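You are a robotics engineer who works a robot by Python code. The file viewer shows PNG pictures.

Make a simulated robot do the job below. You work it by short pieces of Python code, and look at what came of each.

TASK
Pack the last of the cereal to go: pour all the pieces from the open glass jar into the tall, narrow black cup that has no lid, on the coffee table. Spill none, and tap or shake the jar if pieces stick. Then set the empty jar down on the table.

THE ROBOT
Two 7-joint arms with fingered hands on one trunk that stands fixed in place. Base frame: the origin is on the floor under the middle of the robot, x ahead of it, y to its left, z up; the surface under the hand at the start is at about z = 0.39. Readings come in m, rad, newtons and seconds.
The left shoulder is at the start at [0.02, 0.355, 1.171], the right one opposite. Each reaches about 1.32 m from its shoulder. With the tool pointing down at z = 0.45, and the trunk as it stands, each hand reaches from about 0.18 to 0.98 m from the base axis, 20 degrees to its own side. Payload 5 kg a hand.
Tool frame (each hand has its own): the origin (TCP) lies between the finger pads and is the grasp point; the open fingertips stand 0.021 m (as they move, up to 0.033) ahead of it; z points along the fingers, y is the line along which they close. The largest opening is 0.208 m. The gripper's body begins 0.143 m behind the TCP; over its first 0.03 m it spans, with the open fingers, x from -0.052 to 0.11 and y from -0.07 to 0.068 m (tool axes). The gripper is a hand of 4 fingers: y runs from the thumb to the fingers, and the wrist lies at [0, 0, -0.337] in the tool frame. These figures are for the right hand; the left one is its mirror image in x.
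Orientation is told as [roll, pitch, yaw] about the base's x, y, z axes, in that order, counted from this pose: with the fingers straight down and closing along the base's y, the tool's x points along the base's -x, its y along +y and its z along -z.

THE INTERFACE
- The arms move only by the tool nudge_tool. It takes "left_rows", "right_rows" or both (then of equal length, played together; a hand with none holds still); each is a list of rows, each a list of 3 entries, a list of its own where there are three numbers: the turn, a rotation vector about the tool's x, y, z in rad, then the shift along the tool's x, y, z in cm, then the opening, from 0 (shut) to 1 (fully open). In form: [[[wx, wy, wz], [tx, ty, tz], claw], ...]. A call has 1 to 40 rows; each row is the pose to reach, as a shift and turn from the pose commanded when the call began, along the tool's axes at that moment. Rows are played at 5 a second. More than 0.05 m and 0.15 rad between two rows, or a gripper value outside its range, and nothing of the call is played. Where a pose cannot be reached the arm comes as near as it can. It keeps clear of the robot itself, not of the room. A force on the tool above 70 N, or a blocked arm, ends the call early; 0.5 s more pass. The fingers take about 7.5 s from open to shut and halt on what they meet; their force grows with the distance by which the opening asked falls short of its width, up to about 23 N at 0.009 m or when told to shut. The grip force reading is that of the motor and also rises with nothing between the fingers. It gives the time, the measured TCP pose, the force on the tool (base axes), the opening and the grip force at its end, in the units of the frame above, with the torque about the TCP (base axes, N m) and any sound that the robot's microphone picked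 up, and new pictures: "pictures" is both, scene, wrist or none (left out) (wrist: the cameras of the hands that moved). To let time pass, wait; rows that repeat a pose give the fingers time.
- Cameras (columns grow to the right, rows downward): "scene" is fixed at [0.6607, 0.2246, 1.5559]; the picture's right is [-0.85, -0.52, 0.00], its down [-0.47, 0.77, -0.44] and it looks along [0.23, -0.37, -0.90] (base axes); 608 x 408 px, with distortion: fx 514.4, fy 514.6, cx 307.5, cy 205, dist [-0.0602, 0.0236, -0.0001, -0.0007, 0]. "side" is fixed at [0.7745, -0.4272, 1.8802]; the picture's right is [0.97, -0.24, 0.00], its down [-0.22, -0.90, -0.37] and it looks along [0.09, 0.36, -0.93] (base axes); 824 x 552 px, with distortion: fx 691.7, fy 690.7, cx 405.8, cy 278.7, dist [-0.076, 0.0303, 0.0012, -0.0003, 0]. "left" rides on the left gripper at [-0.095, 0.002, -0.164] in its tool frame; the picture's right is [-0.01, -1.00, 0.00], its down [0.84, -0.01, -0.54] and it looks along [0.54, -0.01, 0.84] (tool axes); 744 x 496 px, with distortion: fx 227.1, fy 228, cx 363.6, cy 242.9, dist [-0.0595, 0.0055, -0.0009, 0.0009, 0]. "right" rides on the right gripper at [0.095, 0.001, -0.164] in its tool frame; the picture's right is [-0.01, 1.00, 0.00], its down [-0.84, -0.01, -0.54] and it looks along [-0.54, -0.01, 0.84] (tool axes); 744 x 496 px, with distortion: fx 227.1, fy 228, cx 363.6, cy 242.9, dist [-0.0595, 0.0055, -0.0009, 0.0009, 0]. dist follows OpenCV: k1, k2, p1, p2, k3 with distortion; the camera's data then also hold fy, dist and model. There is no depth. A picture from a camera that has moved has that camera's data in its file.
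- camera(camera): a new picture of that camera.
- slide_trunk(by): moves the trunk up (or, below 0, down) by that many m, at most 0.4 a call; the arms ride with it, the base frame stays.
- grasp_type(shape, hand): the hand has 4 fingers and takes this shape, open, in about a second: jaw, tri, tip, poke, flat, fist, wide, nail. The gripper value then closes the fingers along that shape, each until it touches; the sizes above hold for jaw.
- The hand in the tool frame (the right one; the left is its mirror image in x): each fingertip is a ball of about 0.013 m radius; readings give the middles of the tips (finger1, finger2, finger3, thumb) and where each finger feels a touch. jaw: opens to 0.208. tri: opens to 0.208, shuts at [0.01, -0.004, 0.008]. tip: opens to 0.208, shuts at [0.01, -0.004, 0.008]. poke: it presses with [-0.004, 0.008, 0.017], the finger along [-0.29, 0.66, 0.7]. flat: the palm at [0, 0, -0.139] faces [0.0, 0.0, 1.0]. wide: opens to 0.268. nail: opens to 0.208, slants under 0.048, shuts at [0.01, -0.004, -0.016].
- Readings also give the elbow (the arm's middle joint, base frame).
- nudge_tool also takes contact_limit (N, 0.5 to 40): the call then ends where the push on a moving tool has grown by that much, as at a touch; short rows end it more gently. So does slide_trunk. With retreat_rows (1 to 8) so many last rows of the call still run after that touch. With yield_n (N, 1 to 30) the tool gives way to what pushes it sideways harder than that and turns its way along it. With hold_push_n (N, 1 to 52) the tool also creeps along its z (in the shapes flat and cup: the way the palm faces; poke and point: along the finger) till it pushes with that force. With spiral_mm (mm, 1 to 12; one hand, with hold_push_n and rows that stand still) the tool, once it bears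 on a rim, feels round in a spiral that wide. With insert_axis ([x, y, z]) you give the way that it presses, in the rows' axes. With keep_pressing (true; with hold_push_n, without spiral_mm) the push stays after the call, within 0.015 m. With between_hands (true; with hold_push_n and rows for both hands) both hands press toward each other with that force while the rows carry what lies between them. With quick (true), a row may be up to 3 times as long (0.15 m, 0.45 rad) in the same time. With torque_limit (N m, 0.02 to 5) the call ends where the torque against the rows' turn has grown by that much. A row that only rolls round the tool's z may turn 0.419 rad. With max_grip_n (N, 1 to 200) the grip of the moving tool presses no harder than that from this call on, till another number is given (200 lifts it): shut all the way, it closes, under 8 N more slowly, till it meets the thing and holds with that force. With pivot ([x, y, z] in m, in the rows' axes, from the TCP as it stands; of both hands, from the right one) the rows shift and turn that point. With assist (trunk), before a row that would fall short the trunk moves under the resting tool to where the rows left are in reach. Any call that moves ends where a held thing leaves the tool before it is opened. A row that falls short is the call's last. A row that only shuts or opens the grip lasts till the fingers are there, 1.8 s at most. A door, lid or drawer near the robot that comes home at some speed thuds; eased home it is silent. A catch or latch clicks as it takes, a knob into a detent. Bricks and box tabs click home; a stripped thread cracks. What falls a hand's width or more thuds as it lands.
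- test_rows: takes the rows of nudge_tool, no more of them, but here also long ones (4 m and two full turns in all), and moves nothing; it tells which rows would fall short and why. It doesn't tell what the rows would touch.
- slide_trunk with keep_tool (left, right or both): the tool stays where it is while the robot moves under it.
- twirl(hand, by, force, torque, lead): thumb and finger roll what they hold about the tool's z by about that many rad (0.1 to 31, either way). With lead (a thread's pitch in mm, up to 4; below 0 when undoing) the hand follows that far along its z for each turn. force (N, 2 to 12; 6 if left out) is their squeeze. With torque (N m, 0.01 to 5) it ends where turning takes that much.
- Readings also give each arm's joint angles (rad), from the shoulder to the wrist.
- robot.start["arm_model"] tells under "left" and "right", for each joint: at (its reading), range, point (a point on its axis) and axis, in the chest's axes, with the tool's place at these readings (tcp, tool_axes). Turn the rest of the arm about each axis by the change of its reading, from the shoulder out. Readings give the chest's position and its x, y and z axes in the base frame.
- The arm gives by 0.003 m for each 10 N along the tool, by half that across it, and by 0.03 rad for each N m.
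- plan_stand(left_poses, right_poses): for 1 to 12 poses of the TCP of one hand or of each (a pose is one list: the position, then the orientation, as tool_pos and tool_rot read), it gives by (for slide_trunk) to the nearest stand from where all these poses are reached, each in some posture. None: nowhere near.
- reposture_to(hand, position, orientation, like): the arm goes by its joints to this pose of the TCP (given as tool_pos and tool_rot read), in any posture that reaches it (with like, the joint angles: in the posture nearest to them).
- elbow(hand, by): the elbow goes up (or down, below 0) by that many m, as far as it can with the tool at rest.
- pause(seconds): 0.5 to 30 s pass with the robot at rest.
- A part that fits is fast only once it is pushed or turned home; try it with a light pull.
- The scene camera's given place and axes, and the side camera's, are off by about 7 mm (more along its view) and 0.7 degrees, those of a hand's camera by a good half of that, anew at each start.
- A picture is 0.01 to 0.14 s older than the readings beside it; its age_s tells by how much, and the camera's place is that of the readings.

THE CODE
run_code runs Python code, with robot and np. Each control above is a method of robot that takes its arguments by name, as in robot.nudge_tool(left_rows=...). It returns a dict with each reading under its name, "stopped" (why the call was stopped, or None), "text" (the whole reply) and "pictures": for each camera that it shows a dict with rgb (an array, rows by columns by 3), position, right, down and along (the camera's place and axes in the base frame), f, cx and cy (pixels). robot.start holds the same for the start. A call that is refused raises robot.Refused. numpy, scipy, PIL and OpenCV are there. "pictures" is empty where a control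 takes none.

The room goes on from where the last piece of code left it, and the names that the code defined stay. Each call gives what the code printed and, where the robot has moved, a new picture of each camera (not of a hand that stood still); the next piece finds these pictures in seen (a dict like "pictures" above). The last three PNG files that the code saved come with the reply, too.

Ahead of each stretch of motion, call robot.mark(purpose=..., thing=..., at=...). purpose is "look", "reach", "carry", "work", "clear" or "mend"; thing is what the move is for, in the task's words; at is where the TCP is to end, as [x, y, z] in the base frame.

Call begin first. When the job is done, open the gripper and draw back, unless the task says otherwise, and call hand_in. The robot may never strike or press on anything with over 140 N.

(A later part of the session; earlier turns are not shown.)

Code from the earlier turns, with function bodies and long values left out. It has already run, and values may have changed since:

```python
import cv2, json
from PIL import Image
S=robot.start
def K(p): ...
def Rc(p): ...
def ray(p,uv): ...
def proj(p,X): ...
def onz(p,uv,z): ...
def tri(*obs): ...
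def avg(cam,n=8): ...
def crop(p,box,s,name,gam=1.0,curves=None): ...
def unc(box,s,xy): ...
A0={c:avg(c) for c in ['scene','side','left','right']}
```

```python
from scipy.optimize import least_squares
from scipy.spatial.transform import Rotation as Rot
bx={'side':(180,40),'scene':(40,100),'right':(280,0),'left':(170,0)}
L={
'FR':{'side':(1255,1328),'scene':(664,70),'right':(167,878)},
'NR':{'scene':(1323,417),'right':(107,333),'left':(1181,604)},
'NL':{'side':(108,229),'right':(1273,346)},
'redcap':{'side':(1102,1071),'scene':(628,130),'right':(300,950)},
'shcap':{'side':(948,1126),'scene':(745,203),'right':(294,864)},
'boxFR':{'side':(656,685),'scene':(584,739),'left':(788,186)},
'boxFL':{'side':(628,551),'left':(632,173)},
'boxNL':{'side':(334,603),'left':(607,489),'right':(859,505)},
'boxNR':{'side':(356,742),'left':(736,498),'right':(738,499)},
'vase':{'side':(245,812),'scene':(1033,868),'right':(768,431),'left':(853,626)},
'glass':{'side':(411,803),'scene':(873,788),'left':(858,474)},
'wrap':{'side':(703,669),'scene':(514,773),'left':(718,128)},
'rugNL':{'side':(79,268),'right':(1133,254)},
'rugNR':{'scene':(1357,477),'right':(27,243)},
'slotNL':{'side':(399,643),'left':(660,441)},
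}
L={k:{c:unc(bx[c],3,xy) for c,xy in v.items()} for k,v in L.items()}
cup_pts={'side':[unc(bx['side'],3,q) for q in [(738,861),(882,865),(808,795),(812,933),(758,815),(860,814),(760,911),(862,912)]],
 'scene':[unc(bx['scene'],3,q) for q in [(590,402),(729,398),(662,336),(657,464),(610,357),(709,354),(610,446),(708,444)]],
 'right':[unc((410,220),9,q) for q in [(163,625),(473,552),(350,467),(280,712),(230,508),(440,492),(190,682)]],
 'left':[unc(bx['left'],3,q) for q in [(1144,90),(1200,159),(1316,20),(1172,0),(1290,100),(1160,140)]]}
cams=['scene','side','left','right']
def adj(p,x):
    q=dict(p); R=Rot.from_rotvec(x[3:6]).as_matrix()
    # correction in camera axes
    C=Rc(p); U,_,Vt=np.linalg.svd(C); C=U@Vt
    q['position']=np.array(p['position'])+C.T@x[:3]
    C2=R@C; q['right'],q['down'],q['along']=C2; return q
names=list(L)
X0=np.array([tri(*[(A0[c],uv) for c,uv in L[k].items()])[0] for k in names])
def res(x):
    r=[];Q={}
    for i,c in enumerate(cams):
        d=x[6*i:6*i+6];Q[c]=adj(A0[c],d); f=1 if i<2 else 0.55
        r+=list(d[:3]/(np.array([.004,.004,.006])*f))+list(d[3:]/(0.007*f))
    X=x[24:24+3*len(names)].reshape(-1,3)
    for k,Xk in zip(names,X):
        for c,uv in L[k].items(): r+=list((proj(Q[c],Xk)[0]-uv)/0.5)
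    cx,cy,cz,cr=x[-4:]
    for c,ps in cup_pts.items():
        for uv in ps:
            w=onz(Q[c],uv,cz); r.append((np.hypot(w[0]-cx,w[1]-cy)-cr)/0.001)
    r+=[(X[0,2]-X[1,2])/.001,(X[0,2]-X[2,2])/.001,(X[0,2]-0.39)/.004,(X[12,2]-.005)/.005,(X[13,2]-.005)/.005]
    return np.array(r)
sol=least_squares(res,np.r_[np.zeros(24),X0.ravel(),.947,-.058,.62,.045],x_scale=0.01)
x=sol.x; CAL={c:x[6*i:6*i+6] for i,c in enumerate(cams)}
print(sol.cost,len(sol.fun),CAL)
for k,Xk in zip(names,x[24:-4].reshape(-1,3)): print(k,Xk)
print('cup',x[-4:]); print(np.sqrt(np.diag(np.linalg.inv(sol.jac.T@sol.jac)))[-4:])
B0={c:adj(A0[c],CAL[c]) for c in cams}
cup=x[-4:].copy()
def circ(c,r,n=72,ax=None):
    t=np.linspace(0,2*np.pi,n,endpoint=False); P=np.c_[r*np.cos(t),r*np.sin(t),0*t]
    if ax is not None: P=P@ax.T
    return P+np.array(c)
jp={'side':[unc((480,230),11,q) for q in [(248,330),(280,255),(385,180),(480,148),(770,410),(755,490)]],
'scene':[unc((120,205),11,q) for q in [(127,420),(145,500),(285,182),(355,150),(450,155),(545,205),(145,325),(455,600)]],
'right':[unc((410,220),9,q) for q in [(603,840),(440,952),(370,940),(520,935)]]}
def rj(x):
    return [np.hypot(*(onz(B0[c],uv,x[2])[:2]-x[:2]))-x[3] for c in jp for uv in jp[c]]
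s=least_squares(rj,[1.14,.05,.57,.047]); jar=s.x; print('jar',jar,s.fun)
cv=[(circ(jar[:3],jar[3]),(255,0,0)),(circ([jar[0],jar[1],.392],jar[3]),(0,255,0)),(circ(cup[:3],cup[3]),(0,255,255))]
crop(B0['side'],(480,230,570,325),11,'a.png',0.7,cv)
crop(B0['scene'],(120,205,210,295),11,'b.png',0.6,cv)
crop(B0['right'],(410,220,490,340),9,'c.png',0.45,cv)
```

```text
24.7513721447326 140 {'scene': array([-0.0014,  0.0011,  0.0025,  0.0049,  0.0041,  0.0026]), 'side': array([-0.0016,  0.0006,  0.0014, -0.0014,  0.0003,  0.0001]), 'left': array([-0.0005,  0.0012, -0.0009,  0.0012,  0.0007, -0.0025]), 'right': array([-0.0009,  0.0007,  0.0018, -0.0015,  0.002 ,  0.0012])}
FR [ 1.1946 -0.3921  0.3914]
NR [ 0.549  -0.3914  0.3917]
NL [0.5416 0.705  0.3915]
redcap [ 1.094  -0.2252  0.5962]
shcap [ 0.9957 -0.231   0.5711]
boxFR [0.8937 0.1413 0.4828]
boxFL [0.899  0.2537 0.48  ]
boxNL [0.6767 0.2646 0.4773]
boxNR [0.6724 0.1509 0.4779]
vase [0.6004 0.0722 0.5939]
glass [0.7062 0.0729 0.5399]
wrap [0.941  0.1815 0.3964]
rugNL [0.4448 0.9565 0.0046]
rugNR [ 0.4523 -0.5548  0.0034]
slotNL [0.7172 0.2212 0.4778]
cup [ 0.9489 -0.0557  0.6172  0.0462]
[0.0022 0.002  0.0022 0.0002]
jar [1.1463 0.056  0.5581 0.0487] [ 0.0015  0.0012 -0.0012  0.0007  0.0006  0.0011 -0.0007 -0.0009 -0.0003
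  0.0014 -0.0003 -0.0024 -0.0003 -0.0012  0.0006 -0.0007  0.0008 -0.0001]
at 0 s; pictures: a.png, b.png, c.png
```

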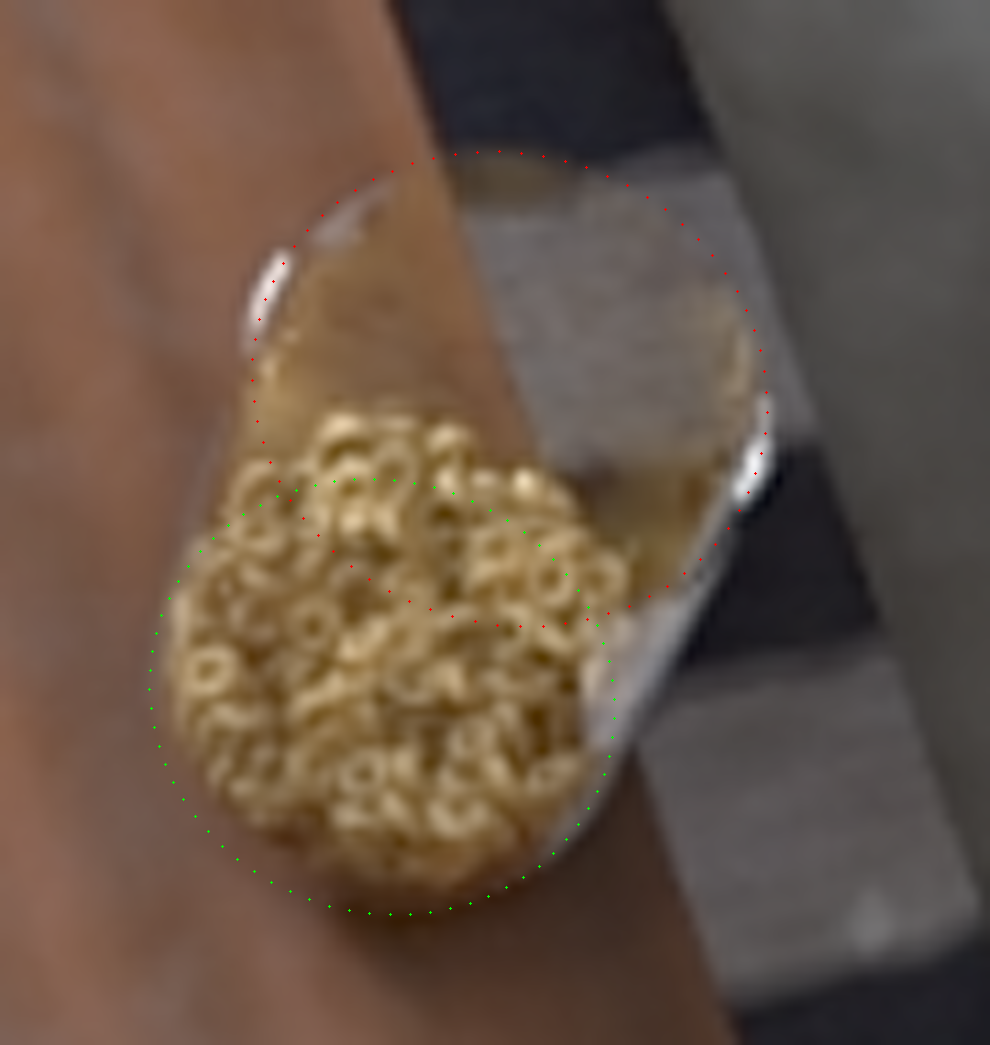

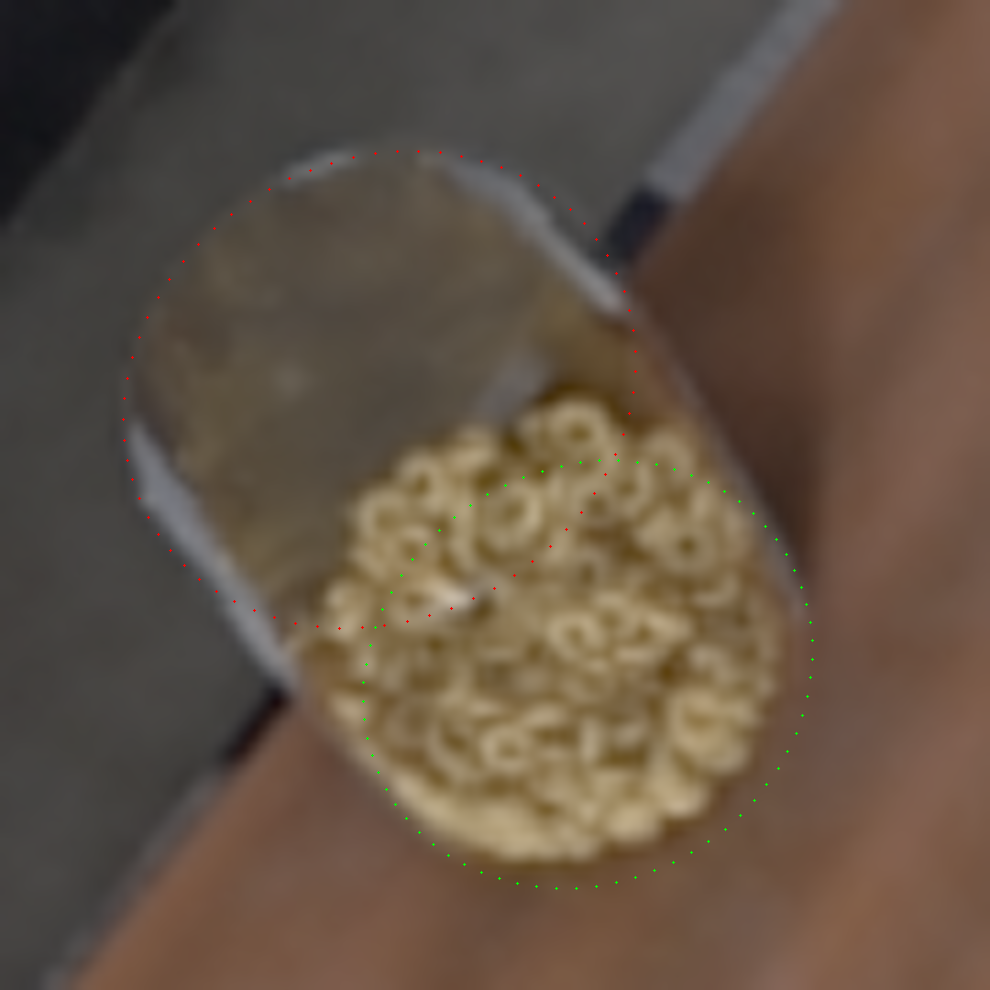

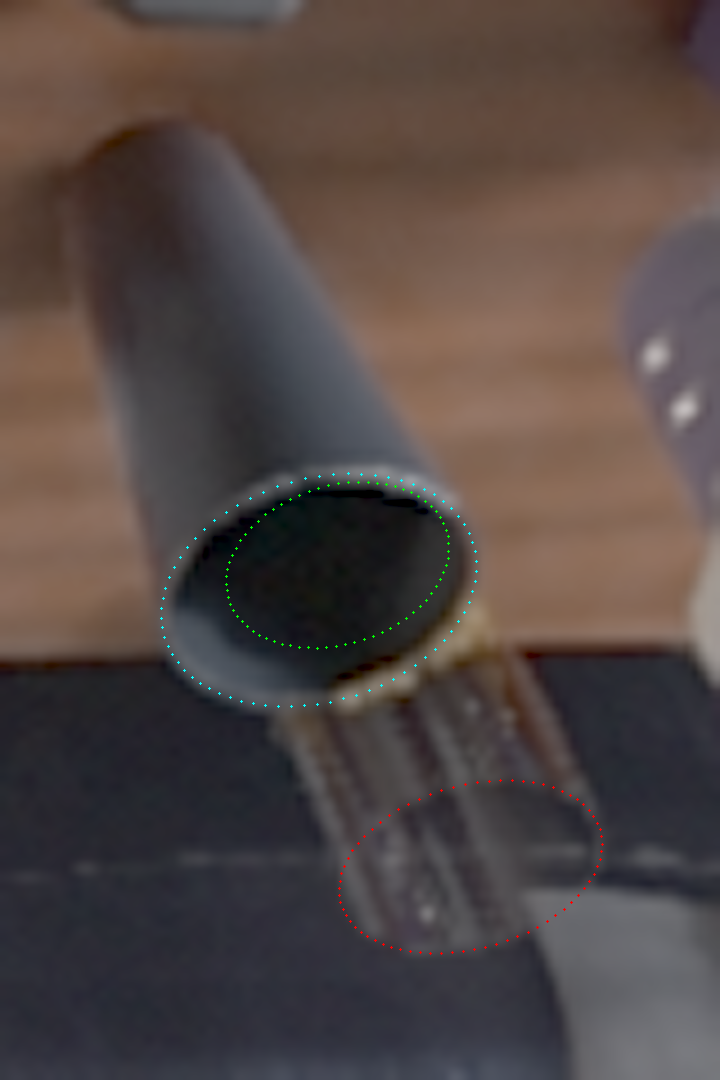

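```python
def T3(**k): return tri(*[(B0[c],unc(bx[c],3,xy)) for c,xy in k.items()])
print('tissue tip',T3(side=(619,583),left=(713,176),scene=(515,813)))
print('tissue bulge',T3(side=(525,594),left=(738,245)))
print('tissue near',T3(side=(415,645),left=(672,420)))
print('figurine',T3(side=(380,484),right=(937,567),left=(505,432)))
print('bottle handle',T3(side=(840,1077),scene=(805,222),left=(1515,120)))
print('lid',onz(B0['side'],unc(bx['side'],3,(751,331)),0.41))
def Rz(a): return Rot.from_euler('z',a,degrees=True).as_matrix()
def Ry(a): return Rot.from_euler('y',a,degrees=True).as_matrix()
R0=np.diag([-1.,1,-1])
def rpy2R(r): return Rot.from_euler('xyz',r).as_matrix()@R0
def R2rpy(R): return Rot.from_matrix(R@R0.T).as_euler('xyz')
AM=S['arm_model']['left']
def fk(q,chest):
    R=np.eye(3);t=np.zeros(3);pts=[]
    for i in range(7):
        p=np.array(AM['point'][i]);a=np.array(AM['axis'][i]);a=a/np.linalg.norm(a)
        pts.append(R@p+t+chest)
        Ri=Rot.from_rotvec(a*(q[i]-AM['at'][i])).as_matrix()
        t=t+R@(p-Ri@p);R=R@Ri
    return R@np.array(AM['tcp'])+t+chest,R@np.array(AM['tool_axes']).T,np.array(pts)
lo,hi=np.array(AM['range']).T
def ik(p,R,q0,chest):
    def f(q):
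        a,b,_=fk(q,chest); return np.r_[(a-p)*100,Rot.from_matrix(b@R.T).as_rotvec()*30,(q-q0)*0.3]
    s=least_squares(f,np.clip(q0,lo+1e-3,hi-1e-3),bounds=(lo,hi)); return s.x,np.linalg.norm(s.fun[:6])
TZ=0.391
phi=22;yaw=-45
Rg=Rz(yaw)@Ry(-(90-phi))@R0
print(Rg)
pg=np.array([jar[0],jar[1],0.452])+0.002*Rg[:,2]
print('wrist',pg-0.337*Rg[:,2])
# jar frame: origin at mouth centre
RJ0=Rz(yaw); pJ0=jar[:3].copy()
R_JT=RJ0.T@Rg; p_JT=RJ0.T@(pg-pJ0)
def pour_pose(th,psi,beta,back,dz,rj=0.049):
    RJ=Rz(psi)@Ry(th)@Rz(-beta)
    u=Rz(psi)[:,0]
    lip=cup[:3]-back*u+np.array([0,0,dz])
    pJ=lip-RJ@(Rz(beta)[:,0]*rj)
    return pJ+RJ@p_JT,RJ@R_JT,pJ,RJ
for psi,beta in [(-135,-70),(-150,-70),(-120,-70)]:
    poses=[list(pg)+list(R2rpy(Rg))]
    for th in (60,90,115,140,160):
        p,R,_,_=pour_pose(th,psi,beta,0.012,0.005); poses.append(list(p)+list(R2rpy(R))); print(psi,th,p,'wrist',p-.337*R[:,2],'cam',p+R@[-.095,0,-.164])
    print(robot.plan_stand(left_poses=[[float(v) for v in q] for q in poses])['text'])
```

```text
tissue tip (array([0.8884, 0.2048, 0.5368]), [0.0069, 0.0026, 0.0044])
tissue bulge (array([0.8319, 0.1914, 0.5791]), [0.0187, 0.0187])
tissue near (array([0.7316, 0.2136, 0.4832]), [0.0027, 0.0027])
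figurine (array([0.7267, 0.3484, 0.4945]), [0.0029, 0.0013, 0.0018])
bottle handle (array([ 0.9262, -0.2004,  0.6537]), [0.0005, 0.0005, 0.0006])
lid [1.0497 0.4612 0.41  ]
[[-0.2649  0.7071  0.6556]
 [ 0.2649  0.7071 -0.6556]
 [-0.9272  0.     -0.3746]]
wrist [0.9267 0.2756 0.5775]
-135 60 [1.0411 0.0341 0.6106] wrist [0.794  0.2022 0.7663] cam [0.8862 0.034  0.7199]
-135 90 [1.0341 0.0271 0.6705] wrist [0.7372 0.1455 0.7774] cam [ 0.851  -0.0012  0.7104]
-135 115 [1.0126 0.0056 0.7111] wrist [0.6921 0.1004 0.7546] cam [ 0.8275 -0.0248  0.684 ]
-135 140 [ 0.9809 -0.0261  0.7351] wrist [0.6581 0.0663 0.7071] cam [ 0.814  -0.0382  0.6461]
-135 160 [ 0.9523 -0.0547  0.7391] wrist [0.6431 0.0514 0.657 ] cam [ 0.8123 -0.04    0.6122]
by: -0.5
-150 60 [1.0612 0.0072 0.6106] wrist [0.866  0.2335 0.7663] cam [0.9116 0.0472 0.7199]
-150 90 [1.0526 0.0022 0.6705] wrist [0.7965 0.1934 0.7774] cam [0.8684 0.0222 0.7104]
-150 115 [ 1.0263 -0.013   0.7111] wrist [0.7413 0.1615 0.7546] cam [0.8396 0.0056 0.684 ]
-150 140 [ 0.9875 -0.0354  0.7351] wrist [0.6995 0.1374 0.7071] cam [ 0.8231 -0.0039  0.6461]
-150 160 [ 0.9524 -0.0556  0.7391] wrist [0.6812 0.1268 0.657 ] cam [ 0.821  -0.0051  0.6122]
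by: -0.5
-120 60 [1.0147 0.0549 0.6106] wrist [0.7325 0.1533 0.7663] cam [0.8652 0.0147 0.7199]
-120 90 [1.0098 0.0464 0.6705] wrist [0.6924 0.0838 0.7774] cam [ 0.8403 -0.0284  0.7104]
-120 115 [0.9946 0.02   0.7111] wrist [0.6605 0.0286 0.7546] cam [ 0.8236 -0.0572  0.684 ]
-120 140 [ 0.9722 -0.0188  0.7351] wrist [ 0.6364 -0.0131  0.7071] cam [ 0.8141 -0.0737  0.6461]
-120 160 [ 0.9519 -0.0539  0.7391] wrist [ 0.6258 -0.0314  0.657 ] cam [ 0.8129 -0.0759  0.6122]
by: -0.5
at 0 s; pictures: scene, side
```

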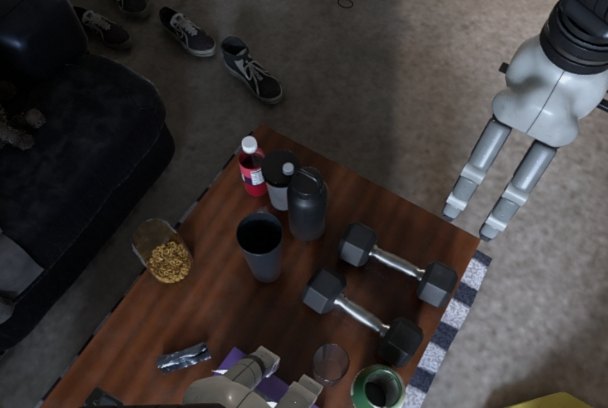

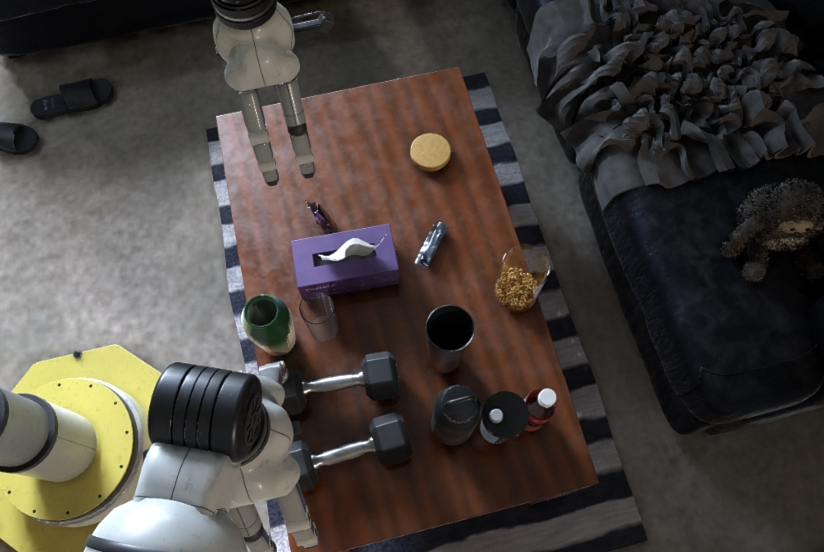

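```python
for ph in (20,28,35):
  for yw in (-20,-30,-40,-50,-60):
    R=Rz(yw)@Ry(-(90-ph))@R0; p=np.array([jar[0],jar[1],0.452])+0.002*R[:,2]
    r=robot.plan_stand(left_poses=[[float(v) for v in list(p)+list(R2rpy(R))]])
    w=p-.337*R[:,2]; by=r.get('by')
    print(ph,yw,w,by, None if by is None else round(np.linalg.norm(w-[.02,.355,1.171+by]),3))
def rows_from(p0,R0_,poses,claws):
    rows=[]
    for (p,R),c in zip(poses,np.broadcast_to(claws,len(poses))):
        rows.append([[float(v) for v in Rot.from_matrix(R0_.T@R).as_rotvec()],[float(v) for v in 100*R0_.T@(p-p0)],float(c)])
    return rows
pS=np.array(S['left_tool_pos']);RS=rpy2R(S['left_tool_rot'])
# reach probe
R=Rz(-30)@Ry(-68)@R0
for d in (0.92,0.94,0.955,0.97,0.98):
    w=np.array([.02,.355,1.171])+d*np.array([.95,-.1,-.296])
    print(d,robot.test_rows(left_rows=rows_from(pS,RS,[(w+.337*R[:,2],R)],1))['text'])
```

```text
20 -20 [0.8505 0.1636 0.5666] -0.5 0.859
20 -30 [0.8737 0.2134 0.5666] -0.5 0.872
20 -40 [0.9052 0.2583 0.5666] -0.5 0.897
20 -50 [0.944  0.2971 0.5666] -0.5 0.932
20 -60 [0.9889 0.3286 0.5666] -0.5 0.975
28 -20 [0.8684 0.1571 0.6093] -0.5 0.873
28 -30 [0.8902 0.2039 0.6093] -0.5 0.885
28 -40 [0.9197 0.2461 0.6093] -0.5 0.908
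28 -50 [0.9562 0.2826 0.6093] -0.5 0.941
28 -60 [0.9984 0.3121 0.6093] -0.5 0.981
35 -20 [0.8885 0.1498 0.6441] -0.5 0.893
35 -30 [0.9087 0.1932 0.6441] -0.5 0.904
35 -40 [0.9361 0.2324 0.6441] -0.5 0.925
35 -50 [0.9699 0.2662 0.6441] -0.5 0.954
35 -60 [1.0091 0.2936 0.6441] -0.5 0.991
0.92 every row is in reach
left fingertips at the last pose, as now bent (base frame): [[1.239, 0.201, 0.795], [1.22, 0.211, 0.742], [1.104, 0.008, 0.742], [1.123, -0.002, 0.795]]
0.94 every row is in reach
left fingertips at the last pose, as now bent (base frame): [[1.258, 0.199, 0.789], [1.239, 0.209, 0.736], [1.123, 0.006, 0.736], [1.142, -0.004, 0.79]]
0.955 every row is in reach
left fingertips at the last pose, as now bent (base frame): [[1.273, 0.197, 0.785], [1.254, 0.208, 0.731], [1.137, 0.005, 0.731], [1.156, -0.006, 0.785]]
0.97 every row is in reach
left fingertips at the last pose, as now bent (base frame): [[1.287, 0.196, 0.781], [1.268, 0.206, 0.727], [1.151, 0.004, 0.727], [1.17, -0.007, 0.781]]
0.98 every row is in reach
left fingertips at the last pose, as now bent (base frame): [[1.296, 0.195, 0.778], [1.277, 0.205, 0.724], [1.161, 0.003, 0.724], [1.18, -0.008, 0.778]]
at 0 s; pictures: scene, side
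```

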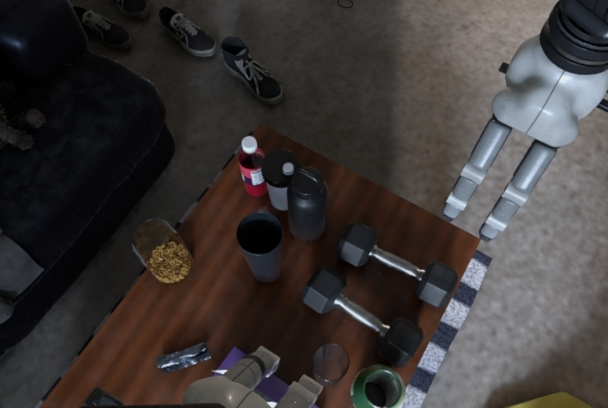

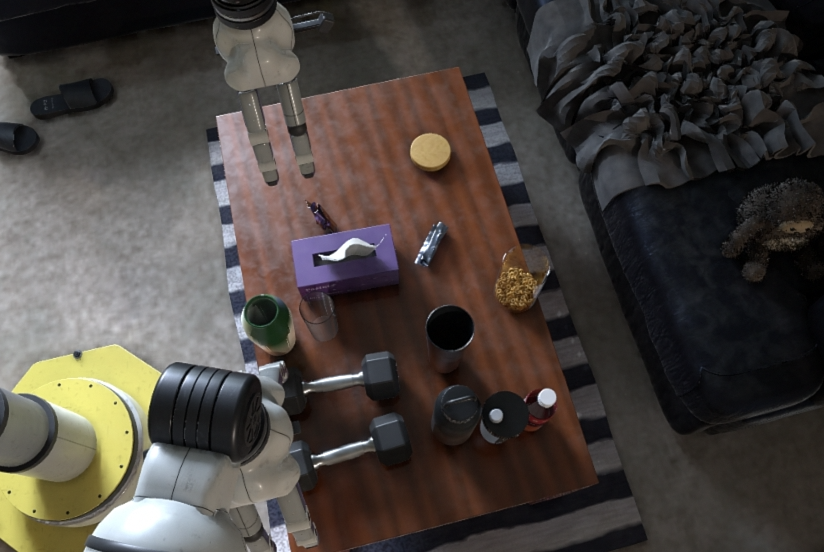

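```python
from scipy.spatial.transform import Slerp
DROP=0.32
phi=24;yaw=-45
Rg=Rz(yaw)@Ry(-(90-phi))@R0
pg=np.array([jar[0],jar[1],0.452])+0.002*Rg[:,2]
RJ0=Rz(yaw); R_JT=RJ0.T@Rg; p_JT=RJ0.T@(pg-pJ0)
ppre=pg-0.12*Rg[:,2]+[0,0,0.05]
def ease(n): 
    t=np.arange(1,n+1)/n; return 0.5-0.5*np.cos(np.pi*t)
def lerp(a,b,ts):
    sl=Slerp([0,1],Rot.from_matrix([a[1],b[1]]))
    return [(a[0]+(b[0]-a[0])*t,sl(min(1,t)).as_matrix()) for t in ts]
up=np.array([0,0,DROP]); chest=np.array(S['chest position'])-up
print(ppre,ppre+up)
for psi,beta in [(-135,-65),(-150,-65),(-120,-55)]:
    path=lerp((pS-up,RS),(ppre,Rg),np.arange(1,11)/10)+lerp((ppre,Rg),(pg,Rg),[.5,1])+[(pg+[-.01,0,.06],Rg)]
    path+=lerp(path[-1],pour_pose(60,psi,beta,0.025,0.03)[:2],np.arange(1,7)/6)
    path+=[pour_pose(th,psi,beta,0.012,0.003)[:2] for th in range(70,151,10)]
    q=np.array(AM['at']);print(psi,beta)
    for i,(p,R) in enumerate(path):
        q,e=ik(p,R,q,chest); pts=fk(q,chest)[2]
        if i>=9 and i%2==1: print(i,q.round(2),round(e,3),'elbow',pts[3].round(2),'wrist',pts[5].round(2))
    print(robot.test_rows(left_rows=rows_from(pS,RS,[(p+up,R) for p,R in path],0.5))['text'])
pr=dict(B0['right']);pr['position']=pr['position']-up
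print(proj(pr,cup[:3]))
```

```text
[1.0701 0.1322 0.55  ] [1.0701 0.1322 0.87  ]
-135 -65
9 [ 1.13  0.52 -1.11  1.21 -1.63  0.52 -1.98] 0.007 elbow [0.44 0.58 0.67] wrist [0.85 0.35 0.69]
11 [ 1.11  0.17 -0.96  0.66 -1.43  0.53 -2.5 ] 0.009 elbow [0.48 0.41 0.65] wrist [0.93 0.27 0.59]
13 [ 1.18  0.3  -1.11  0.94 -1.65  0.54 -2.22] 0.002 elbow [0.49 0.48 0.68] wrist [0.91 0.26 0.68]
15 [ 1.26  0.38 -1.22  1.12 -1.87  0.6  -2.22] 0.001 elbow [0.49 0.51 0.72] wrist [0.87 0.24 0.74]
17 [ 1.35  0.43 -1.31  1.28 -2.05  0.68 -2.28] 0.001 elbow [0.49 0.53 0.76] wrist [0.84 0.22 0.79]
19 [ 1.38  0.44 -1.38  1.43 -2.38  0.76 -2.24] 0.002 elbow [0.49 0.54 0.77] wrist [0.78 0.17 0.8 ]
21 [ 1.4   0.42 -1.43  1.53 -2.71  0.88 -2.21] 0.001 elbow [0.49 0.53 0.78] wrist [0.74 0.13 0.8 ]
23 [ 2.06  0.11 -2.42  1.6  -2.86  0.85 -1.34] 0.331 elbow [0.48 0.39 1.07] wrist [0.7  0.08 0.78]
25 [ 2.13 -0.09 -2.57  1.64 -2.86  1.08 -1.38] 1.454 elbow [0.47 0.29 1.09] wrist [0.66 0.03 0.75]
27 [ 2.09 -0.18 -2.57  1.63 -2.86  1.32 -1.61] 3.575 elbow [0.47 0.24 1.07] wrist [ 0.63 -0.01  0.71]
left hand would fall short: row 24, 25, 26, 27, 28 (row 24: joint 5 at its end (1 is at the shoulder); short by 0.008 m and 0.07 rad; another posture of the arm reaches the last pose; with assist the robot looks for a place from which the rows are in reach)
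left fingertips at the last pose, as now bent (base frame): [[0.947, -0.155, 1.085], [0.945, -0.127, 1.136], [1.004, 0.073, 1.03], [1.007, 0.045, 0.979]]
-150 -65
9 [ 1.13  0.52 -1.11  1.21 -1.63  0.52 -1.98] 0.007 elbow [0.44 0.58 0.67] wrist [0.85 0.35 0.69]
11 [ 1.11  0.17 -0.96  0.66 -1.43  0.53 -2.5 ] 0.009 elbow [0.48 0.41 0.65] wrist [0.93 0.27 0.59]
13 [ 1.17  0.28 -1.06  0.88 -1.56  0.57 -2.38] 0.001 elbow [0.49 0.46 0.68] wrist [0.92 0.27 0.67]
15 [ 1.23  0.31 -1.11  0.97 -1.61  0.64 -2.65] 0.001 elbow [0.49 0.48 0.7 ] wrist [0.91 0.26 0.73]
17 [ 1.3   0.33 -1.16  1.05 -1.66  0.71 -2.9 ] 0.001 elbow [0.5  0.49 0.74] wrist [0.89 0.24 0.79]
19 [ 1.4   0.4  -1.39  1.23 -1.84  0.58 -2.87] 0.004 elbow [0.5  0.52 0.78] wrist [0.85 0.21 0.8 ]
21 [ 1.37  0.43 -1.36  1.4  -2.38  0.6  -2.67] 0.003 elbow [0.49 0.53 0.76] wrist [0.79 0.18 0.8 ]
23 [ 1.29  0.43 -1.31  1.54 -2.85  0.66 -2.61] 0.002 elbow [0.48 0.53 0.73] wrist [0.74 0.15 0.78]
25 [ 1.19  0.43 -1.16  1.6  -2.86  0.65 -3.  ] 4.689 elbow [0.47 0.54 0.69] wrist [0.72 0.15 0.79]
27 [ 1.41  0.49 -1.42  1.66 -2.86  0.61 -3.  ] 10.85 elbow [0.48 0.56 0.78] wrist [0.7  0.15 0.82]
left hand would fall short: row 25, 26, 27, 28 (row 25: joint 5, 7 at its end (1 is at the shoulder); short by 0.014 m and 0.14 rad; another posture of the arm reaches the last pose; with assist the robot looks for a place from which the rows are in reach)
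left fingertips at the last pose, as now bent (base frame): [[0.922, -0.15, 1.085], [0.926, -0.123, 1.136], [1.035, 0.055, 1.03], [1.031, 0.027, 0.979]]
-120 -55
9 [ 1.13  0.52 -1.11  1.21 -1.63  0.52 -1.98] 0.007 elbow [0.44 0.58 0.67] wrist [0.85 0.35 0.69]
11 [ 1.11  0.17 -0.96  0.66 -1.43  0.53 -2.5 ] 0.009 elbow [0.48 0.41 0.65] wrist [0.93 0.27 0.59]
13 [ 1.2   0.32 -1.14  0.96 -1.7   0.57 -2.13] 0.004 elbow [0.49 0.48 0.69] wrist [0.9  0.26 0.69]
15 [ 1.31  0.39 -1.26  1.18 -1.97  0.71 -2.02] 0.002 elbow [0.49 0.52 0.74] wrist [0.86 0.23 0.77]
17 [ 1.42  0.42 -1.37  1.35 -2.13  0.88 -2.04] 0.001 elbow [0.49 0.53 0.79] wrist [0.81 0.19 0.83]
19 [ 1.5   0.39 -1.48  1.47 -2.35  1.05 -2.03] 0.001 elbow [0.5  0.52 0.82] wrist [0.76 0.12 0.84]
21 [ 1.58  0.31 -1.6   1.51 -2.55  1.22 -2.04] 0.001 elbow [0.52 0.48 0.86] wrist [0.72 0.05 0.84]
23 [ 1.65  0.21 -1.74  1.52 -2.72  1.38 -2.09] 0.0 elbow [0.52 0.43 0.89] wrist [ 0.69 -0.01  0.82]
25 [ 1.69  0.1  -1.89  1.51 -2.86  1.52 -2.17] 0.0 elbow [0.53 0.37 0.9 ] wrist [ 0.65 -0.07  0.77]
27 [ 1.81 -0.08 -2.18  1.46 -2.86  1.61 -2.14] 0.001 elbow [0.52 0.28 0.95] wrist [ 0.63 -0.1   0.71]
every row is in reach
left fingertips at the last pose, as now bent (base frame): [[0.993, -0.15, 1.078], [0.983, -0.127, 1.131], [0.95, 0.083, 1.035], [0.959, 0.061, 0.983]]
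[[503.808  428.6698]]
at 0 s; pictures: scene, side
```

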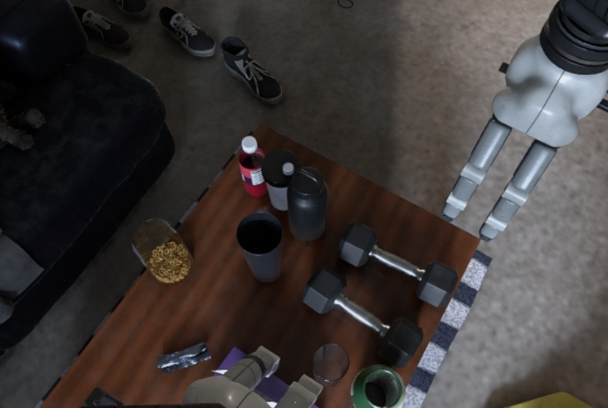

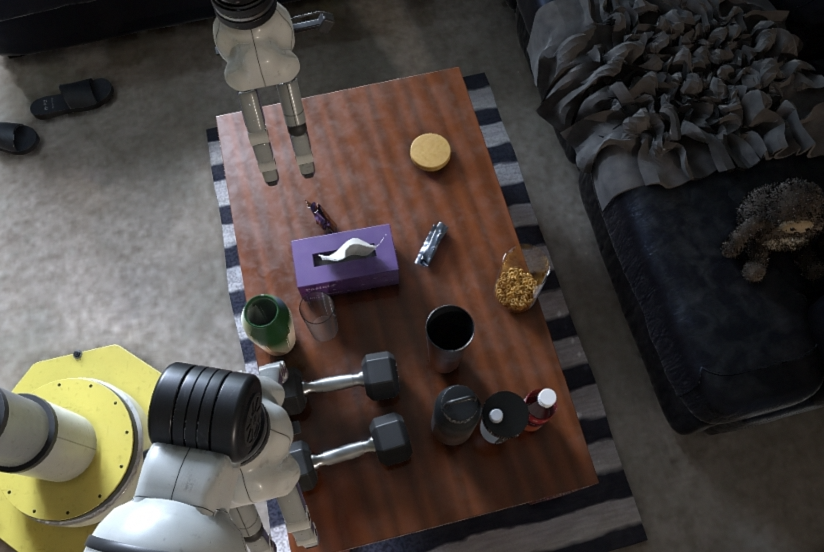

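```python
for psi in (-115,-125,-135,-145):
  for beta in (-35,-45,-55):
    path=lerp((pS-up,RS),(ppre,Rg),np.arange(1,7)/6)+[(pg,Rg)]+[(pg+[-.01,0,.06],Rg)]
    path+=lerp(path[-1],pour_pose(60,psi,beta,0.025,0.03)[:2],np.arange(1,5)/4)
    path+=[pour_pose(th,psi,beta,0.012+max(0,th-115)*.0005,0.0)[:2] for th in range(70,141,10)]
    q=np.array(AM['at']);Q=[];E=[]
    for i,(p,R) in enumerate(path):
        q,e=ik(p,R,q,chest); Q.append(q);E.append(e)
    Q=np.array(Q);pts=fk(q,chest)[2]
    t=robot.test_rows(left_rows=rows_from(pS,RS,[(p+up,R) for p,R in path],0.5))['text'].split('\n')[0][:90]
    print(psi,beta,'j5min %.2f j6max %.2f j7min %.2f j4min %.2f'%(Q[:,4].min(),Q[6:,5].max(),Q[:,6].min(),Q[:,3].min()),'e %.2f'%max(E),'q',q.round(2),'wrist',pts[5].round(2),t)
```

```text
-115 -35 j5min -2.50 j6max 1.71 j7min -2.49 j4min 0.66 e 0.01 q [ 1.77 -0.2  -2.03  1.13 -2.5   1.71 -2.38] wrist [ 0.69 -0.19  0.79] every row is in reach
-115 -45 j5min -2.67 j6max 1.68 j7min -2.49 j4min 0.66 e 0.01 q [ 1.75 -0.1  -2.01  1.3  -2.67  1.68 -2.27] wrist [ 0.67 -0.14  0.76] every row is in reach
-115 -55 j5min -2.86 j6max 1.63 j7min -2.49 j4min 0.66 e 0.01 q [ 1.72 -0.01 -2.    1.43 -2.86  1.63 -2.19] wrist [ 0.65 -0.1   0.74] every row is in reach
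-125 -35 j5min -2.63 j6max 1.62 j7min -2.73 j4min 0.66 e 0.01 q [ 1.76 -0.08 -1.98  1.3  -2.63  1.62 -2.4 ] wrist [ 0.68 -0.14  0.79] every row is in reach
-125 -45 j5min -2.82 j6max 1.57 j7min -2.50 j4min 0.66 e 0.01 q [ 1.73  0.02 -1.95  1.44 -2.82  1.57 -2.32] wrist [ 0.66 -0.09  0.76] every row is in reach
-125 -55 j5min -2.86 j6max 1.46 j7min -2.49 j4min 0.66 e 0.01 q [ 1.83  0.04 -2.13  1.54 -2.86  1.46 -2.06] wrist [ 0.65 -0.05  0.74] every row is in reach
-135 -35 j5min -2.69 j6max 1.48 j7min -3.00 j4min 0.66 e 0.61 q [ 1.8   0.01 -2.    1.43 -2.69  1.48 -2.39] wrist [ 0.67 -0.09  0.79] left hand would fall short: row 12 (row 12: joint 7 at its end (1 is at the shoulder); sho
-135 -45 j5min -2.86 j6max 1.39 j7min -2.84 j4min 0.66 e 0.01 q [ 1.78  0.1  -2.02  1.54 -2.86  1.39 -2.27] wrist [ 0.66 -0.04  0.76] every row is in reach
-135 -55 j5min -2.86 j6max 1.24 j7min -2.61 j4min 0.66 e 0.01 q [ 2.   -0.   -2.38  1.61 -2.86  1.24 -1.81] wrist [0.65 0.   0.74] every row is in reach
-145 -35 j5min -2.69 j6max 1.27 j7min -3.00 j4min 0.66 e 5.26 q [ 1.91  0.05 -2.15  1.53 -2.69  1.27 -2.27] wrist [ 0.66 -0.04  0.79] left hand would fall short: row 11, 12, 13, 14 (row 11: joint 7 at its end (1 is at the sh
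-145 -45 j5min -2.86 j6max 1.16 j7min -3.00 j4min 0.66 e 2.44 q [ 1.95  0.09 -2.25  1.6  -2.86  1.16 -2.05] wrist [0.66 0.01 0.76] left hand would fall short: row 12, 13 (row 12: joint 7 at its end (1 is at the shoulder);
-145 -55 j5min -2.86 j6max 1.05 j7min -3.00 j4min 0.66 e 2.29 q [ 2.14 -0.1  -2.57  1.62 -2.86  1.05 -1.58] wrist [0.66 0.03 0.75] left hand would fall short: row 19, 20 (row 19: joint 3, 5 at its end (1 is at the shoulde
at 0 s; pictures: scene, side
```

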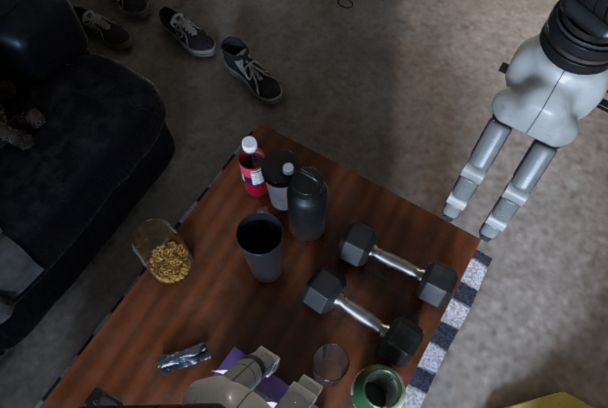

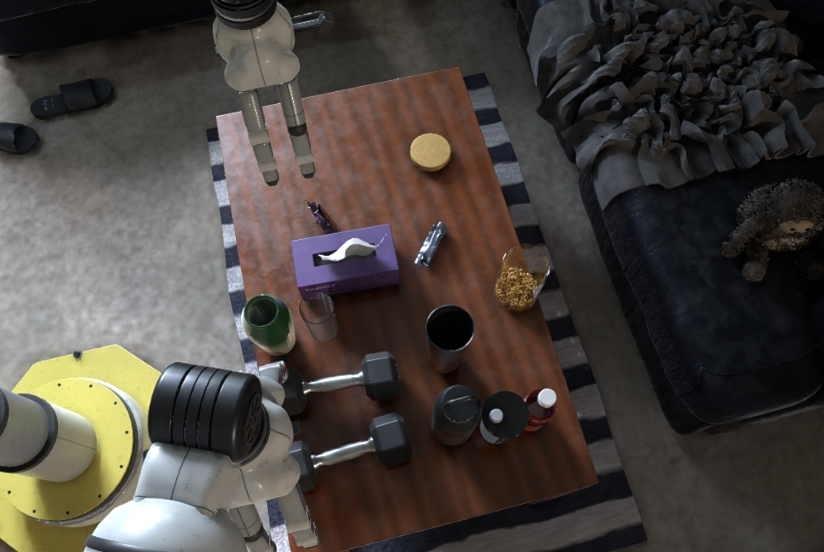

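```python
qpre,e=ik(ppre,Rg,np.array([1.25,0.55,-1.25,1.21,1.45,-0.52,1.2]),chest);print(qpre,e)
for t in np.linspace(0,1,9):
    p,R,pts=fk(np.array(AM['at'])*(1-t)+qpre*t,chest+up);print(round(t,2),p,R[:,2].round(2))
for psi,beta in [(-135,-65),(-140,-70)]:
    path=lerp((ppre,Rg),(pg,Rg),[.5,1])+[(pg+[-.01,0,.06],Rg)]
    path+=lerp(path[-1],pour_pose(60,psi,beta,0.025,0.03)[:2],np.arange(1,5)/4)
    path+=[pour_pose(th,psi,beta,0.012+max(0,th-115)*.0005,0.0)[:2] for th in range(70,151,10)]
    q=qpre
    for i,(p,R) in enumerate(path):
        q,e=ik(p,R,q,chest); pts=fk(q,chest)[2]
        if i%2==1: print(i,q.round(2),round(e,3),'elbow',pts[3].round(2),'wrist',pts[5].round(2))
```

```text
[ 1.1715  0.5369 -1.1911  1.2074  1.5668 -0.482   1.1607] 0.0017968066330332183
0.0 [0.7232 0.2873 0.9209] [ 0. -0. -1.]
0.12 [0.6801 0.1397 0.9411] [-0.19 -0.46 -0.87]
0.25 [0.6737 0.0271 1.0332] [-0.28 -0.81 -0.52]
0.38 [ 0.7308 -0.0238  1.1496] [-0.16 -0.98 -0.09]
0.5 [ 0.8447 -0.0096  1.2292] [ 0.12 -0.96  0.24]
0.62 [0.9778 0.0475 1.2277] [ 0.47 -0.82  0.33]
0.75 [1.08   0.1101 1.1395] [ 0.73 -0.66  0.17]
0.88 [1.1135 0.1433 1.0004] [ 0.8  -0.59 -0.13]
1.0 [1.0701 0.1322 0.87  ] [ 0.65 -0.65 -0.41]
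1 [ 1.12  0.18 -1.02  0.66  1.77 -0.51  0.64] 0.009 elbow [0.48 0.42 0.65] wrist [0.93 0.27 0.59]
3 [ 1.23  0.34 -1.21  0.99  1.48 -0.52  0.93] 0.003 elbow [0.49 0.49 0.7 ] wrist [0.9  0.26 0.7 ]
5 [ 1.36  0.42 -1.36  1.24  1.16 -0.62  0.91] 0.001 elbow [0.49 0.53 0.76] wrist [0.85 0.22 0.78]
7 [ 1.41  0.44 -1.43  1.43  0.77 -0.73  0.94] 0.003 elbow [0.49 0.54 0.78] wrist [0.78 0.17 0.8 ]
9 [ 1.43  0.42 -1.48  1.53  0.43 -0.86  0.98] 0.001 elbow [0.5  0.53 0.79] wrist [0.74 0.13 0.8 ]
11 [ 1.45  0.39 -1.56  1.61  0.13 -1.    0.95] 0.001 elbow [0.5  0.51 0.79] wrist [0.7  0.09 0.77]
13 [ 1.47  0.35 -1.67  1.64 -0.13 -1.11  0.89] 0.001 elbow [0.51 0.5  0.8 ] wrist [0.67 0.06 0.73]
15 [ 1.48  0.31 -1.79  1.62 -0.39 -1.19  0.81] 0.001 elbow [0.51 0.48 0.8 ] wrist [0.65 0.04 0.68]
1 [ 1.12  0.18 -1.02  0.66  1.77 -0.51  0.64] 0.009 elbow [0.48 0.42 0.65] wrist [0.93 0.27 0.59]
3 [ 1.22  0.33 -1.2   0.98  1.5  -0.5   0.9 ] 0.003 elbow [0.49 0.49 0.7 ] wrist [0.9  0.26 0.69]
5 [ 1.33  0.42 -1.33  1.23  1.18 -0.55  0.85] 0.002 elbow [0.49 0.53 0.75] wrist [0.85 0.23 0.76]
7 [ 1.34  0.45 -1.37  1.41  0.76 -0.62  0.87] 0.003 elbow [0.48 0.54 0.75] wrist [0.79 0.19 0.77]
9 [ 1.32  0.44 -1.37  1.52  0.37 -0.72  0.9 ] 0.001 elbow [0.48 0.54 0.74] wrist [0.75 0.15 0.77]
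11 [ 1.31  0.43 -1.41  1.6   0.03 -0.81  0.88] 0.001 elbow [0.48 0.53 0.73] wrist [0.71 0.12 0.75]
13 [ 1.29  0.41 -1.47  1.63 -0.28 -0.87  0.82] 0.001 elbow [0.48 0.53 0.72] wrist [0.69 0.1  0.72]
15 [ 1.28  0.4  -1.56  1.62 -0.59 -0.9   0.76] 0.001 elbow [0.48 0.52 0.72] wrist [0.67 0.09 0.67]
at 0 s; pictures: none, as the robot has not moved
```

```python
fl=lambda a:[float(v) for v in a]
robot.mark(purpose="reach",thing="open glass jar",at=fl(ppre+up))
try:
    r=robot.reposture_to(hand='left',position=fl(ppre+up),orientation=fl(R2rpy(Rg)),like=fl(qpre)); print(r['text'])
except robot.Refused as ex: print('refused',ex)
```

```text
time: 6.6
left_tool_pos: [1.07, 0.1315, 0.8693]
left_tool_rot: [0.001, -1.153, -0.785]
left_ft_force: [0.1, -0.5, -0.2]
left_moment: [0.04, 0.04, -0.01]
left_width: 0.2079
left_grasp_force: 0.0
left_shape: jaw
left_fingertips: [[-0.0291, 0.1171, 0.0079], [0.0284, 0.1175, 0.0077], [0.0288, -0.117, 0.0081], [-0.0293, -0.1177, 0.0079]]
left_joint angles: [1.176, 0.541, -1.197, 1.215, 1.552, -0.476, 1.182]
left_elbow: [0.4461, 0.5872, 1.0076]
right_tool_pos: [0.6211, -0.2635, 0.8961]
right_tool_rot: [-0.001, 0.0, -0.002]
right_ft_force: [0.3, 0.0, -0.3]
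right_moment: [0.03, 0.03, 0.0]
right_width: 0.2082
right_grasp_force: 0.1
right_shape: jaw
right_fingertips: [[0.0288, 0.1154, 0.0092], [-0.0285, 0.1159, 0.0087], [-0.0288, -0.1157, 0.0084], [0.0291, -0.1166, 0.0076]]
right_joint angles: [1.744, 0.771, -1.653, 1.953, -1.443, 1.559, 2.747]
right_elbow: [0.4067, -0.6838, 1.2355]
trunk travel left (down, up): [-0.549, 0.072]
chest position: [-0.0006, 0.0007, 1.1722]
chest axes: [[1.0, 0.0, -0.0017], [0.0, 1.0, 0.0], [0.0017, 0.0, 1.0]]
at 7 s; pictures: scene, left, side
```

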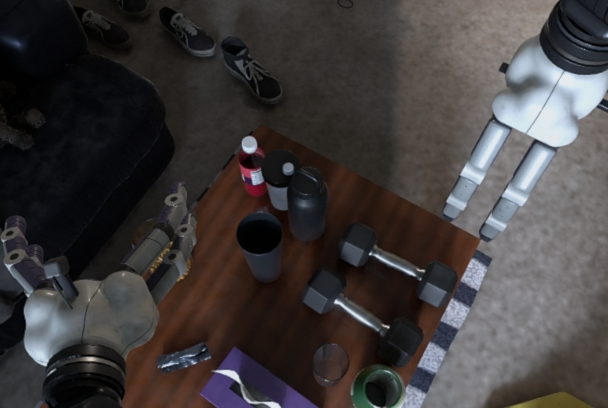

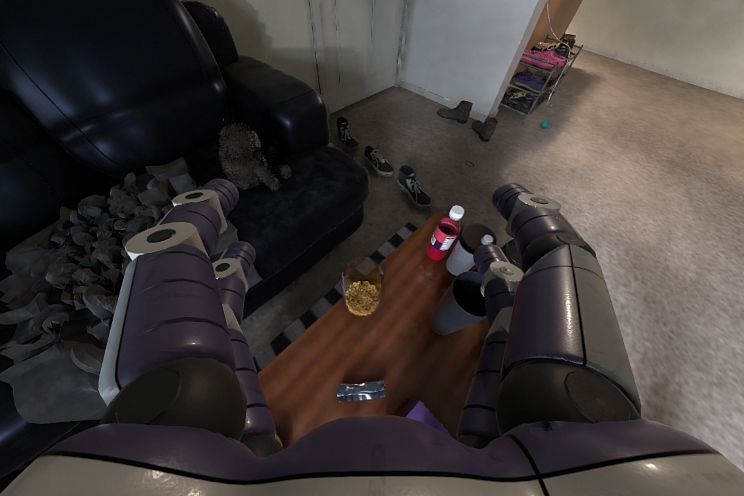

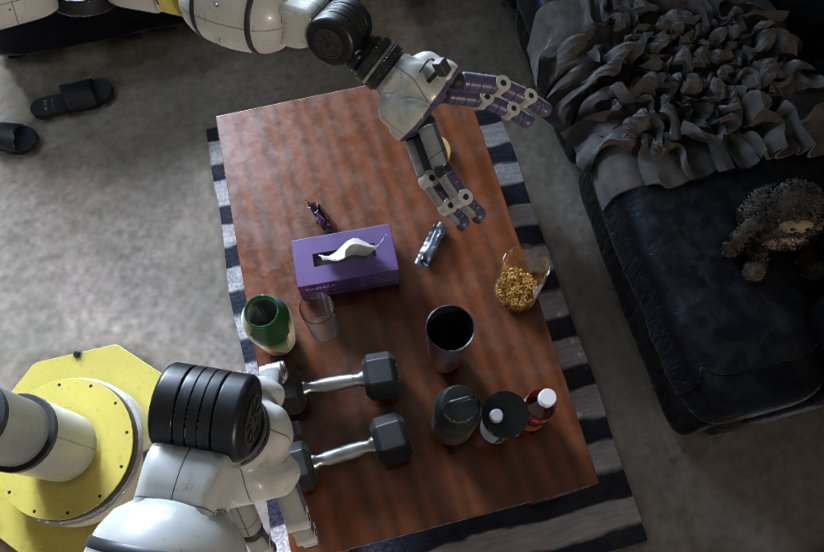

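```python
A1={c:avg(c,6) for c in ['left','side','scene']}; r1=r
robot.mark(purpose="reach",thing="open glass jar",at=fl(ppre))
r=robot.slide_trunk(by=-DROP); print(r['text']); r2=r
A2={c:avg(c,6) for c in cams}
B2={c:adj(A2[c],CAL[c]) for c in cams}
crop(B2['left'],(280,90,480,300),5,'a.png',0.6,cv)
crop(B2['right'],(340,250,600,480),4,'b.png',0.5,cv)
```

```text
time: 11.2
left_tool_pos: [1.0701, 0.1314, 0.5496]
left_tool_rot: [-0.005, -1.152, -0.783]
left_ft_force: [1.2, 0.1, -0.9]
left_moment: [-0.03, -0.05, -0.05]
left_width: 0.2079
left_grasp_force: 0.0
left_shape: jaw
left_fingertips: [[-0.0291, 0.1171, 0.0079], [0.0284, 0.1175, 0.0077], [0.0288, -0.117, 0.0081], [-0.0293, -0.1177, 0.0079]]
left_joint angles: [1.005, 0.403, -0.621, 1.344, 1.154, -0.808, 1.161]
left_elbow: [0.4375, 0.5352, 0.562]
right_tool_pos: [0.6213, -0.2617, 0.5776]
right_tool_rot: [-0.002, 0.005, -0.004]
right_ft_force: [-0.3, -0.2, -0.9]
right_moment: [-0.01, 0.05, -0.01]
right_width: 0.2082
right_grasp_force: 0.2
right_shape: jaw
right_fingertips: [[0.0288, 0.1154, 0.0092], [-0.0285, 0.1159, 0.0087], [-0.0288, -0.1157, 0.0084], [0.0291, -0.1166, 0.0076]]
right_joint angles: [1.574, 0.775, -1.264, 2.039, -1.562, 1.803, 2.822]
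right_elbow: [0.4436, -0.6868, 0.8059]
trunk travel left (down, up): [-0.229, 0.392]
chest position: [0.0358, -0.0004, 0.8527]
chest axes: [[0.99, 0.0, -0.1414], [0.0, 1.0, 0.0], [0.1414, 0.0, 0.99]]
at 11 s; pictures: scene, right, left, side, a.png, b.png
```

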